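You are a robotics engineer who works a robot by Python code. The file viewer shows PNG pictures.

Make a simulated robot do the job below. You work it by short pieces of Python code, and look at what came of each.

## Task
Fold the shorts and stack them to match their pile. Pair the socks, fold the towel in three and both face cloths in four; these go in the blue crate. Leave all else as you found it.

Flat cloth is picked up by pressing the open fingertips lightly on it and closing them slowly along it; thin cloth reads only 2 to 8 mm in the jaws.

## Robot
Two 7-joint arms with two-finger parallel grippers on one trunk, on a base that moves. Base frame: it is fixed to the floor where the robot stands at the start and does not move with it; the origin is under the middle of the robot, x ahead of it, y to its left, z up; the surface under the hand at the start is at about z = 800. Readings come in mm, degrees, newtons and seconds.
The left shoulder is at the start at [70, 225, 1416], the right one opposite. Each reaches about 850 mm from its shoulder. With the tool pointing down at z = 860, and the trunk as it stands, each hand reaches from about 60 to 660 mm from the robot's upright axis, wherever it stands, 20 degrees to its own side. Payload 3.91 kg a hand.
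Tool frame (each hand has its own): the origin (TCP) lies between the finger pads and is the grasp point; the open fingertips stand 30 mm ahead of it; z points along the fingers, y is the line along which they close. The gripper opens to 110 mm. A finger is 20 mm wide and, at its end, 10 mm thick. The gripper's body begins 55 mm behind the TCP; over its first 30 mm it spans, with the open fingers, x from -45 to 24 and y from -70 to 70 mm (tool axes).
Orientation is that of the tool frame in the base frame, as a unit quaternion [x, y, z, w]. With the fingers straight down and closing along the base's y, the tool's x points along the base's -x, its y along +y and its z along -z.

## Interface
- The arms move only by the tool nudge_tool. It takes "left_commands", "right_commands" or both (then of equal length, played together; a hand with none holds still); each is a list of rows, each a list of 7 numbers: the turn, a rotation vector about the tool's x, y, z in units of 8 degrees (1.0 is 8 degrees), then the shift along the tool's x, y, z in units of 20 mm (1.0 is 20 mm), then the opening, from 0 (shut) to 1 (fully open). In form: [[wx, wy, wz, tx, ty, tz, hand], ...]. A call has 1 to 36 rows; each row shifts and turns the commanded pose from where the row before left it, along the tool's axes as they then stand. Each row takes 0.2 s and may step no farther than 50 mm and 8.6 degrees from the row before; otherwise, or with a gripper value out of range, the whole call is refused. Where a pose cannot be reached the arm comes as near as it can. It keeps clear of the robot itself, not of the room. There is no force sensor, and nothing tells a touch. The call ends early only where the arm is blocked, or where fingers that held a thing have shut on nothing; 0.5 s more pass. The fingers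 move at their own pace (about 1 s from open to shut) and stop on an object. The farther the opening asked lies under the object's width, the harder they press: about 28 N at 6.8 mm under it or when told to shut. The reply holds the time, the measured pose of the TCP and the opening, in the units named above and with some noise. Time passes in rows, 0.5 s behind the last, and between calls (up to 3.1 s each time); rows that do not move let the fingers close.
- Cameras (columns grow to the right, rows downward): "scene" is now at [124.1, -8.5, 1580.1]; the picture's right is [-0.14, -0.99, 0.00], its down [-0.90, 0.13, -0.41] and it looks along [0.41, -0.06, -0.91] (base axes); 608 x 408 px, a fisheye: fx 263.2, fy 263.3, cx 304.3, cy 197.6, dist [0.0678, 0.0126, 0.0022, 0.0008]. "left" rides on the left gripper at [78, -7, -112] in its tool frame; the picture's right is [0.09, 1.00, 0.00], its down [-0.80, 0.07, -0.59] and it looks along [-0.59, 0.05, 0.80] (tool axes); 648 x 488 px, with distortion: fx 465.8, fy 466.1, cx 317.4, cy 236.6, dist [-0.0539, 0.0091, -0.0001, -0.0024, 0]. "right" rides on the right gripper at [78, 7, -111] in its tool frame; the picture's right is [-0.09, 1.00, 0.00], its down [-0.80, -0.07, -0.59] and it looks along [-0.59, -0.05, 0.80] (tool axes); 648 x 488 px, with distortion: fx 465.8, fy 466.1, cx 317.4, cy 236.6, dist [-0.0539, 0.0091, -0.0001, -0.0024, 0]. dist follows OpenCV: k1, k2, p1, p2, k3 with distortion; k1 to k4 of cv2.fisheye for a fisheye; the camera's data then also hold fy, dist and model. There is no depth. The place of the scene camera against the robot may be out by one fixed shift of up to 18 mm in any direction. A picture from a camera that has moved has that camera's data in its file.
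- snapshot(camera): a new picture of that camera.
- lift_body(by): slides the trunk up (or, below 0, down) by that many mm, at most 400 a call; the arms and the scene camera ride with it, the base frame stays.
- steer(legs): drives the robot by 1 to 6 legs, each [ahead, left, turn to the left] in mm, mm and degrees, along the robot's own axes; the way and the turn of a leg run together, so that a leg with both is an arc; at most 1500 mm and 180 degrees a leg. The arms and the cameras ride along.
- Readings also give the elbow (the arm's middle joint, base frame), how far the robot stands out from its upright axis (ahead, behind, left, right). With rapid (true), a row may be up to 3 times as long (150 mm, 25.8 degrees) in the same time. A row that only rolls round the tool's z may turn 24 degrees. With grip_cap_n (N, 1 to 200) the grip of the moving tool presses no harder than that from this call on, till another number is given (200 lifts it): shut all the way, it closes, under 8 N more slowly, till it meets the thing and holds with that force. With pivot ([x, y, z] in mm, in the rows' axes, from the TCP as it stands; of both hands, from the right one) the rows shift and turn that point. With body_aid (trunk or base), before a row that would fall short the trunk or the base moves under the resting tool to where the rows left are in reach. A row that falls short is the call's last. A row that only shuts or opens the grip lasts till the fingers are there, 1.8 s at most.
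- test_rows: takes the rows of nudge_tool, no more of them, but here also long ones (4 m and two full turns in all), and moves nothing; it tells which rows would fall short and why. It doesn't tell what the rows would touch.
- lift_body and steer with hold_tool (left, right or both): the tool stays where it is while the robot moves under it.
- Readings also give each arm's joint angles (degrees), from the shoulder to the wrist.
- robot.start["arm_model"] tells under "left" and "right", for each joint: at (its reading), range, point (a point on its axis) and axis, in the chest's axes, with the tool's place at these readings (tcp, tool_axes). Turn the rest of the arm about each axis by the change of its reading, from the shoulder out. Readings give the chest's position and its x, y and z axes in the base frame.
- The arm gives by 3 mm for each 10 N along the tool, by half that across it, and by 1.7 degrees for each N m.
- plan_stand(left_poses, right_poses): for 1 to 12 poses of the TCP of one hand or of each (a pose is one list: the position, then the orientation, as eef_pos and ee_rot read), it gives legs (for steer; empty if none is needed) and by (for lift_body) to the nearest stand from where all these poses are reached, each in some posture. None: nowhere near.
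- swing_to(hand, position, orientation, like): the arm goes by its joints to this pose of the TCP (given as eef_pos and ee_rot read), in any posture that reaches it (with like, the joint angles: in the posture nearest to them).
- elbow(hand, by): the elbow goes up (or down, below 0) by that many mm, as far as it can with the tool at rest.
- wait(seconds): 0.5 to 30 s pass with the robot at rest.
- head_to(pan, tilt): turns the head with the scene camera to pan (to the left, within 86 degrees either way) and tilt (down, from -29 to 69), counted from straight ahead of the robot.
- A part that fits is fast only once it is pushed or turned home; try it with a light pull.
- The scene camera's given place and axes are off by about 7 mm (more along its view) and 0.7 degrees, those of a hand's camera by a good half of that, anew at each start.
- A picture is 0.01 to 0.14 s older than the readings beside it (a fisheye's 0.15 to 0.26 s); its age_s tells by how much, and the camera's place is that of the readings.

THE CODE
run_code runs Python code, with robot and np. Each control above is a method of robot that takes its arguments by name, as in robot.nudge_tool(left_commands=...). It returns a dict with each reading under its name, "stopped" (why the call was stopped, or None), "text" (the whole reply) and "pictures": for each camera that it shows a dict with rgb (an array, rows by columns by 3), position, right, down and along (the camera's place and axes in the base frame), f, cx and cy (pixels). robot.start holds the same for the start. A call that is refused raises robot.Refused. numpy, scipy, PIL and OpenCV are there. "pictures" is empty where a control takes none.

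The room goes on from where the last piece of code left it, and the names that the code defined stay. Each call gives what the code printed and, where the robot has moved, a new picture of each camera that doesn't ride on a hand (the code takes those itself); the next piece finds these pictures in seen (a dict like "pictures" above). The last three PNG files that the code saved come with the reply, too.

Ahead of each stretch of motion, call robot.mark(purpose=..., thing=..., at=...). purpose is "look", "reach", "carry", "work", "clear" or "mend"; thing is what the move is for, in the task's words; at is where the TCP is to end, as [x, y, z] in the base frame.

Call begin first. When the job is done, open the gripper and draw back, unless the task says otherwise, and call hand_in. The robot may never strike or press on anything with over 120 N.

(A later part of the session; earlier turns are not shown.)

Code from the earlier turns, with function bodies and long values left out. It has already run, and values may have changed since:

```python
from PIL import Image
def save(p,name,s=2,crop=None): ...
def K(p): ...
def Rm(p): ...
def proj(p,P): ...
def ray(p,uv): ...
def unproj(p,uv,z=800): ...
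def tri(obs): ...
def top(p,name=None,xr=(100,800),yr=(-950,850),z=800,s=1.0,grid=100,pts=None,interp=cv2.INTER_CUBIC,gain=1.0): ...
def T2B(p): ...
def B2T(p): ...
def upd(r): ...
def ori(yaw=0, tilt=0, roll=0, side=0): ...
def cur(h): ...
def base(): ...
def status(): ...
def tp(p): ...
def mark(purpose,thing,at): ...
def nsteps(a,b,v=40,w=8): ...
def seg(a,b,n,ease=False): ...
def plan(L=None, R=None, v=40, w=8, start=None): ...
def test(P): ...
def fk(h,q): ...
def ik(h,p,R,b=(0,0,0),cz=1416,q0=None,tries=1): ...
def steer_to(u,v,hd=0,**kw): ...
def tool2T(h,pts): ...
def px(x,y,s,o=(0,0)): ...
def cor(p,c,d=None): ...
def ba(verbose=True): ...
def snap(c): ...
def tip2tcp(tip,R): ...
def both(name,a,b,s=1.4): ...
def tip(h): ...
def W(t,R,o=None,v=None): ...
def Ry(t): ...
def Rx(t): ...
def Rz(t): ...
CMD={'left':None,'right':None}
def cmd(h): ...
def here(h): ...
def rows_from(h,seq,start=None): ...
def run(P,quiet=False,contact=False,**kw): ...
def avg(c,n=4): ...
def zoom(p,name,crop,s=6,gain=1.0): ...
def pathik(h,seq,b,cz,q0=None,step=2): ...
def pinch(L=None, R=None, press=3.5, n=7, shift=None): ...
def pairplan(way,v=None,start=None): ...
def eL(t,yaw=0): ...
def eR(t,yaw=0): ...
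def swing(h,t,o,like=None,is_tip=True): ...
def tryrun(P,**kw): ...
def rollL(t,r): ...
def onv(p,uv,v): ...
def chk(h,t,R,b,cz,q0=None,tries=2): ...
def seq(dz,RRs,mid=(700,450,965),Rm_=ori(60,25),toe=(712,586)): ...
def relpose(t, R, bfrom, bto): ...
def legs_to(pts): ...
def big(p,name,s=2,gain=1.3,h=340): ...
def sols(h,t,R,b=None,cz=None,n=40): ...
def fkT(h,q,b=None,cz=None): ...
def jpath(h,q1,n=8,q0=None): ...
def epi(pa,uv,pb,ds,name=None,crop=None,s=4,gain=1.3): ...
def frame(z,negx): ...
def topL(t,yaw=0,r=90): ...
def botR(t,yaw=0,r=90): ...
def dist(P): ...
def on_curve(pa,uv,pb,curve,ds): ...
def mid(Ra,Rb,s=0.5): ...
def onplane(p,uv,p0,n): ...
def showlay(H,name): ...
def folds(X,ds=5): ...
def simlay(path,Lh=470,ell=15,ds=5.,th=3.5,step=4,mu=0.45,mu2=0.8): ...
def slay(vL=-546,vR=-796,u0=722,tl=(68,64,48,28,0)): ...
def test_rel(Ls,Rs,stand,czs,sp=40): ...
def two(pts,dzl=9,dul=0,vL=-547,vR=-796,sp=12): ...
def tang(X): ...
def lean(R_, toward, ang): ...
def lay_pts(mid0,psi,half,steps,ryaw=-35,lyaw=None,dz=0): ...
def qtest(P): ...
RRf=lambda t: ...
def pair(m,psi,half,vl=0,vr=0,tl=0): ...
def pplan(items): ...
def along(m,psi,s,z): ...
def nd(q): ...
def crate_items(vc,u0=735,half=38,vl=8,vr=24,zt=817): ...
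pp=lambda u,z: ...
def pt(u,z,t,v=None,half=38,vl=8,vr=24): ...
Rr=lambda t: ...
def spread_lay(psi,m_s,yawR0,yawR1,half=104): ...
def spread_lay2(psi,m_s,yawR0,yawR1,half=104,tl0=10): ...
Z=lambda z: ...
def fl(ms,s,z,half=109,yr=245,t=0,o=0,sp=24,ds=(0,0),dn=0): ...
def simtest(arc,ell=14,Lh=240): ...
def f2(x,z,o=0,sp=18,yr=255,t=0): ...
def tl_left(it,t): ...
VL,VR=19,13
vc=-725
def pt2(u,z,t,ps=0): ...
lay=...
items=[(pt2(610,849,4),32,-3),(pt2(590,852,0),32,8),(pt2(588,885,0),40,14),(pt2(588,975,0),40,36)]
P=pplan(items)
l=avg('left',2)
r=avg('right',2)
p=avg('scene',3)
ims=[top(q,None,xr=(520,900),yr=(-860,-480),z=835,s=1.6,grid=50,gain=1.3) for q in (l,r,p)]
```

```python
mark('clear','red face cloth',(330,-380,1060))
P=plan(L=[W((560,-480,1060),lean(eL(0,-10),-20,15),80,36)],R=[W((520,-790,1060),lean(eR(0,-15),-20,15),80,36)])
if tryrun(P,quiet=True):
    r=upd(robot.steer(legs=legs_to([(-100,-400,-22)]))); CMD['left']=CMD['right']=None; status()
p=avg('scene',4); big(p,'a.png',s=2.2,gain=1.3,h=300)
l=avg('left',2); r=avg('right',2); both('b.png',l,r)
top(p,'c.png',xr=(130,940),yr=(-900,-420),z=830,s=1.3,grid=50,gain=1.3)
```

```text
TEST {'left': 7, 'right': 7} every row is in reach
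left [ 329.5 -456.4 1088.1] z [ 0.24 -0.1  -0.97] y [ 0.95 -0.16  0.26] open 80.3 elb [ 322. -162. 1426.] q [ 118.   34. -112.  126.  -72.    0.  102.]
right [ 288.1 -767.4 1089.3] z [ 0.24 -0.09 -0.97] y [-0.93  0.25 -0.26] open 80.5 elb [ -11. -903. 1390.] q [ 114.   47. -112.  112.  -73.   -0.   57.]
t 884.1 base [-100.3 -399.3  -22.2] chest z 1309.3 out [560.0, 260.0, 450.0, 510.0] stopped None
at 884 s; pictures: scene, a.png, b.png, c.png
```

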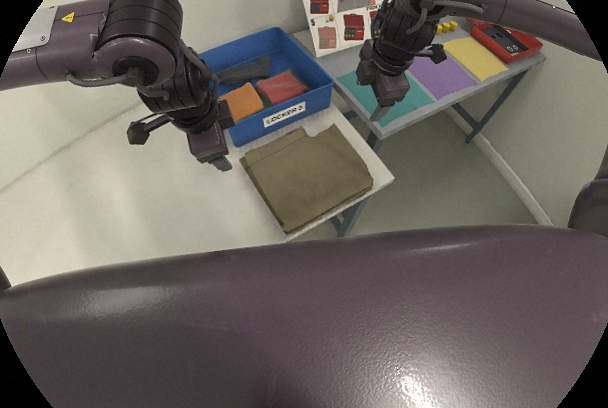

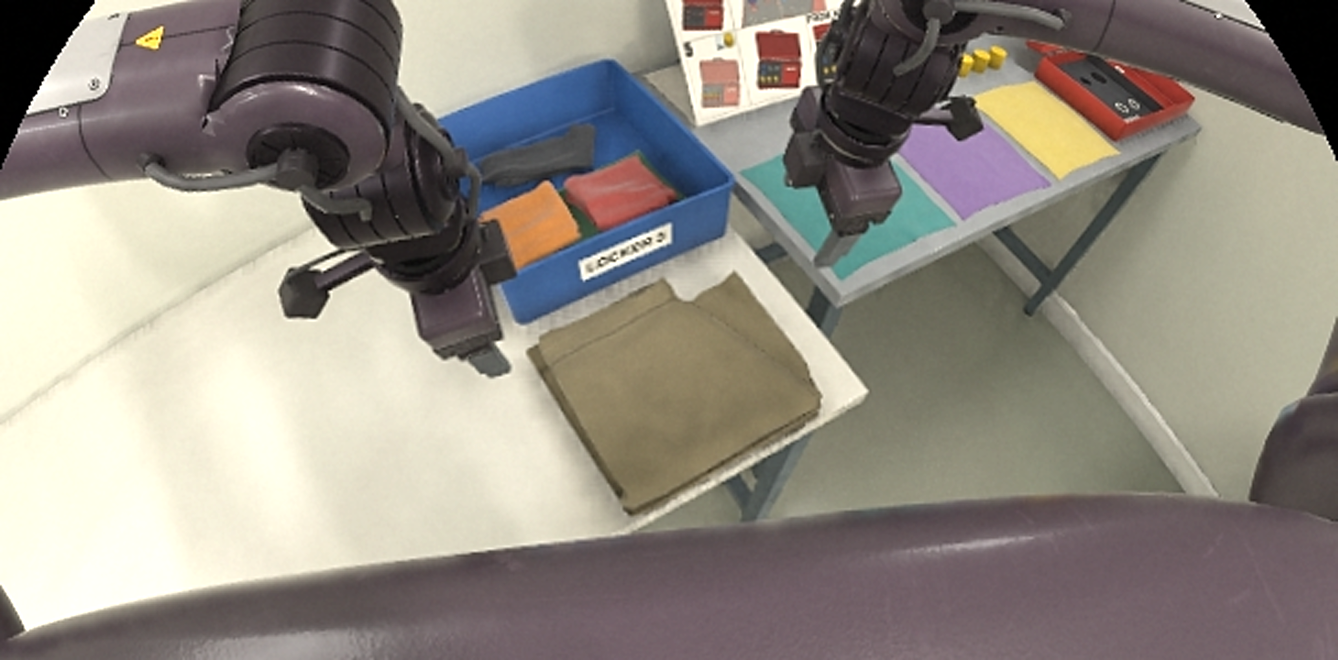

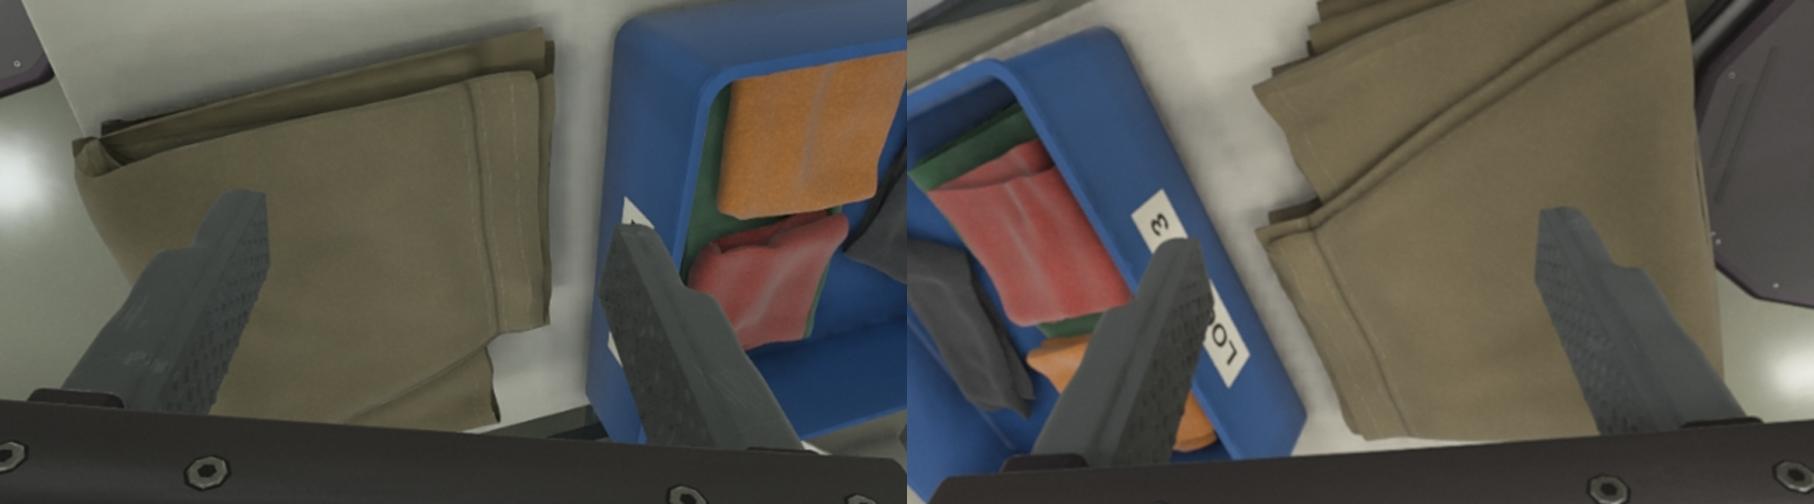

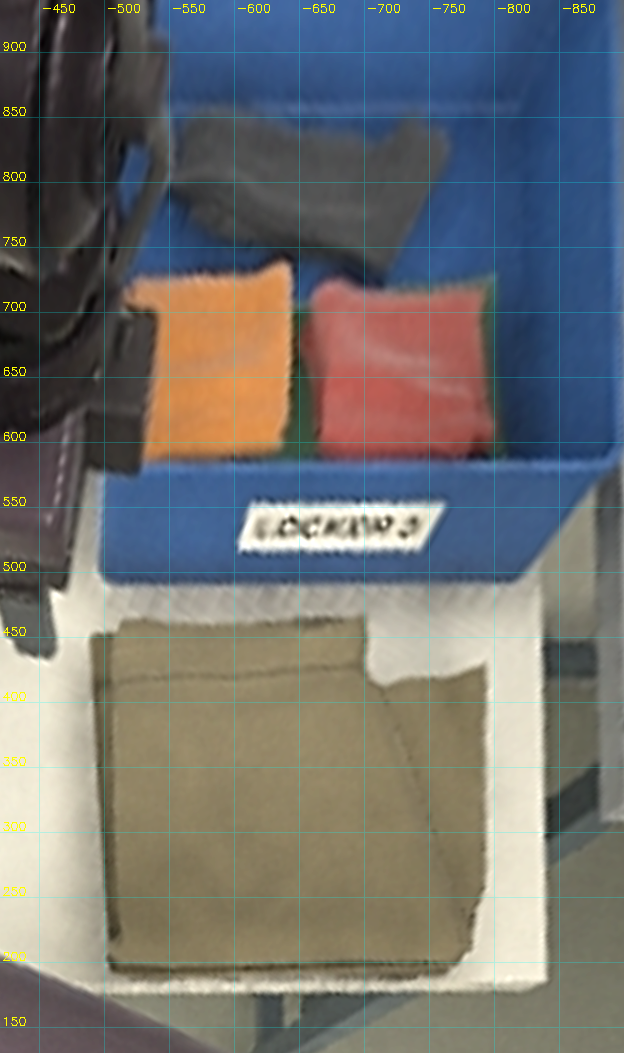

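Request:
hand_in()

```text
Handed in.
```

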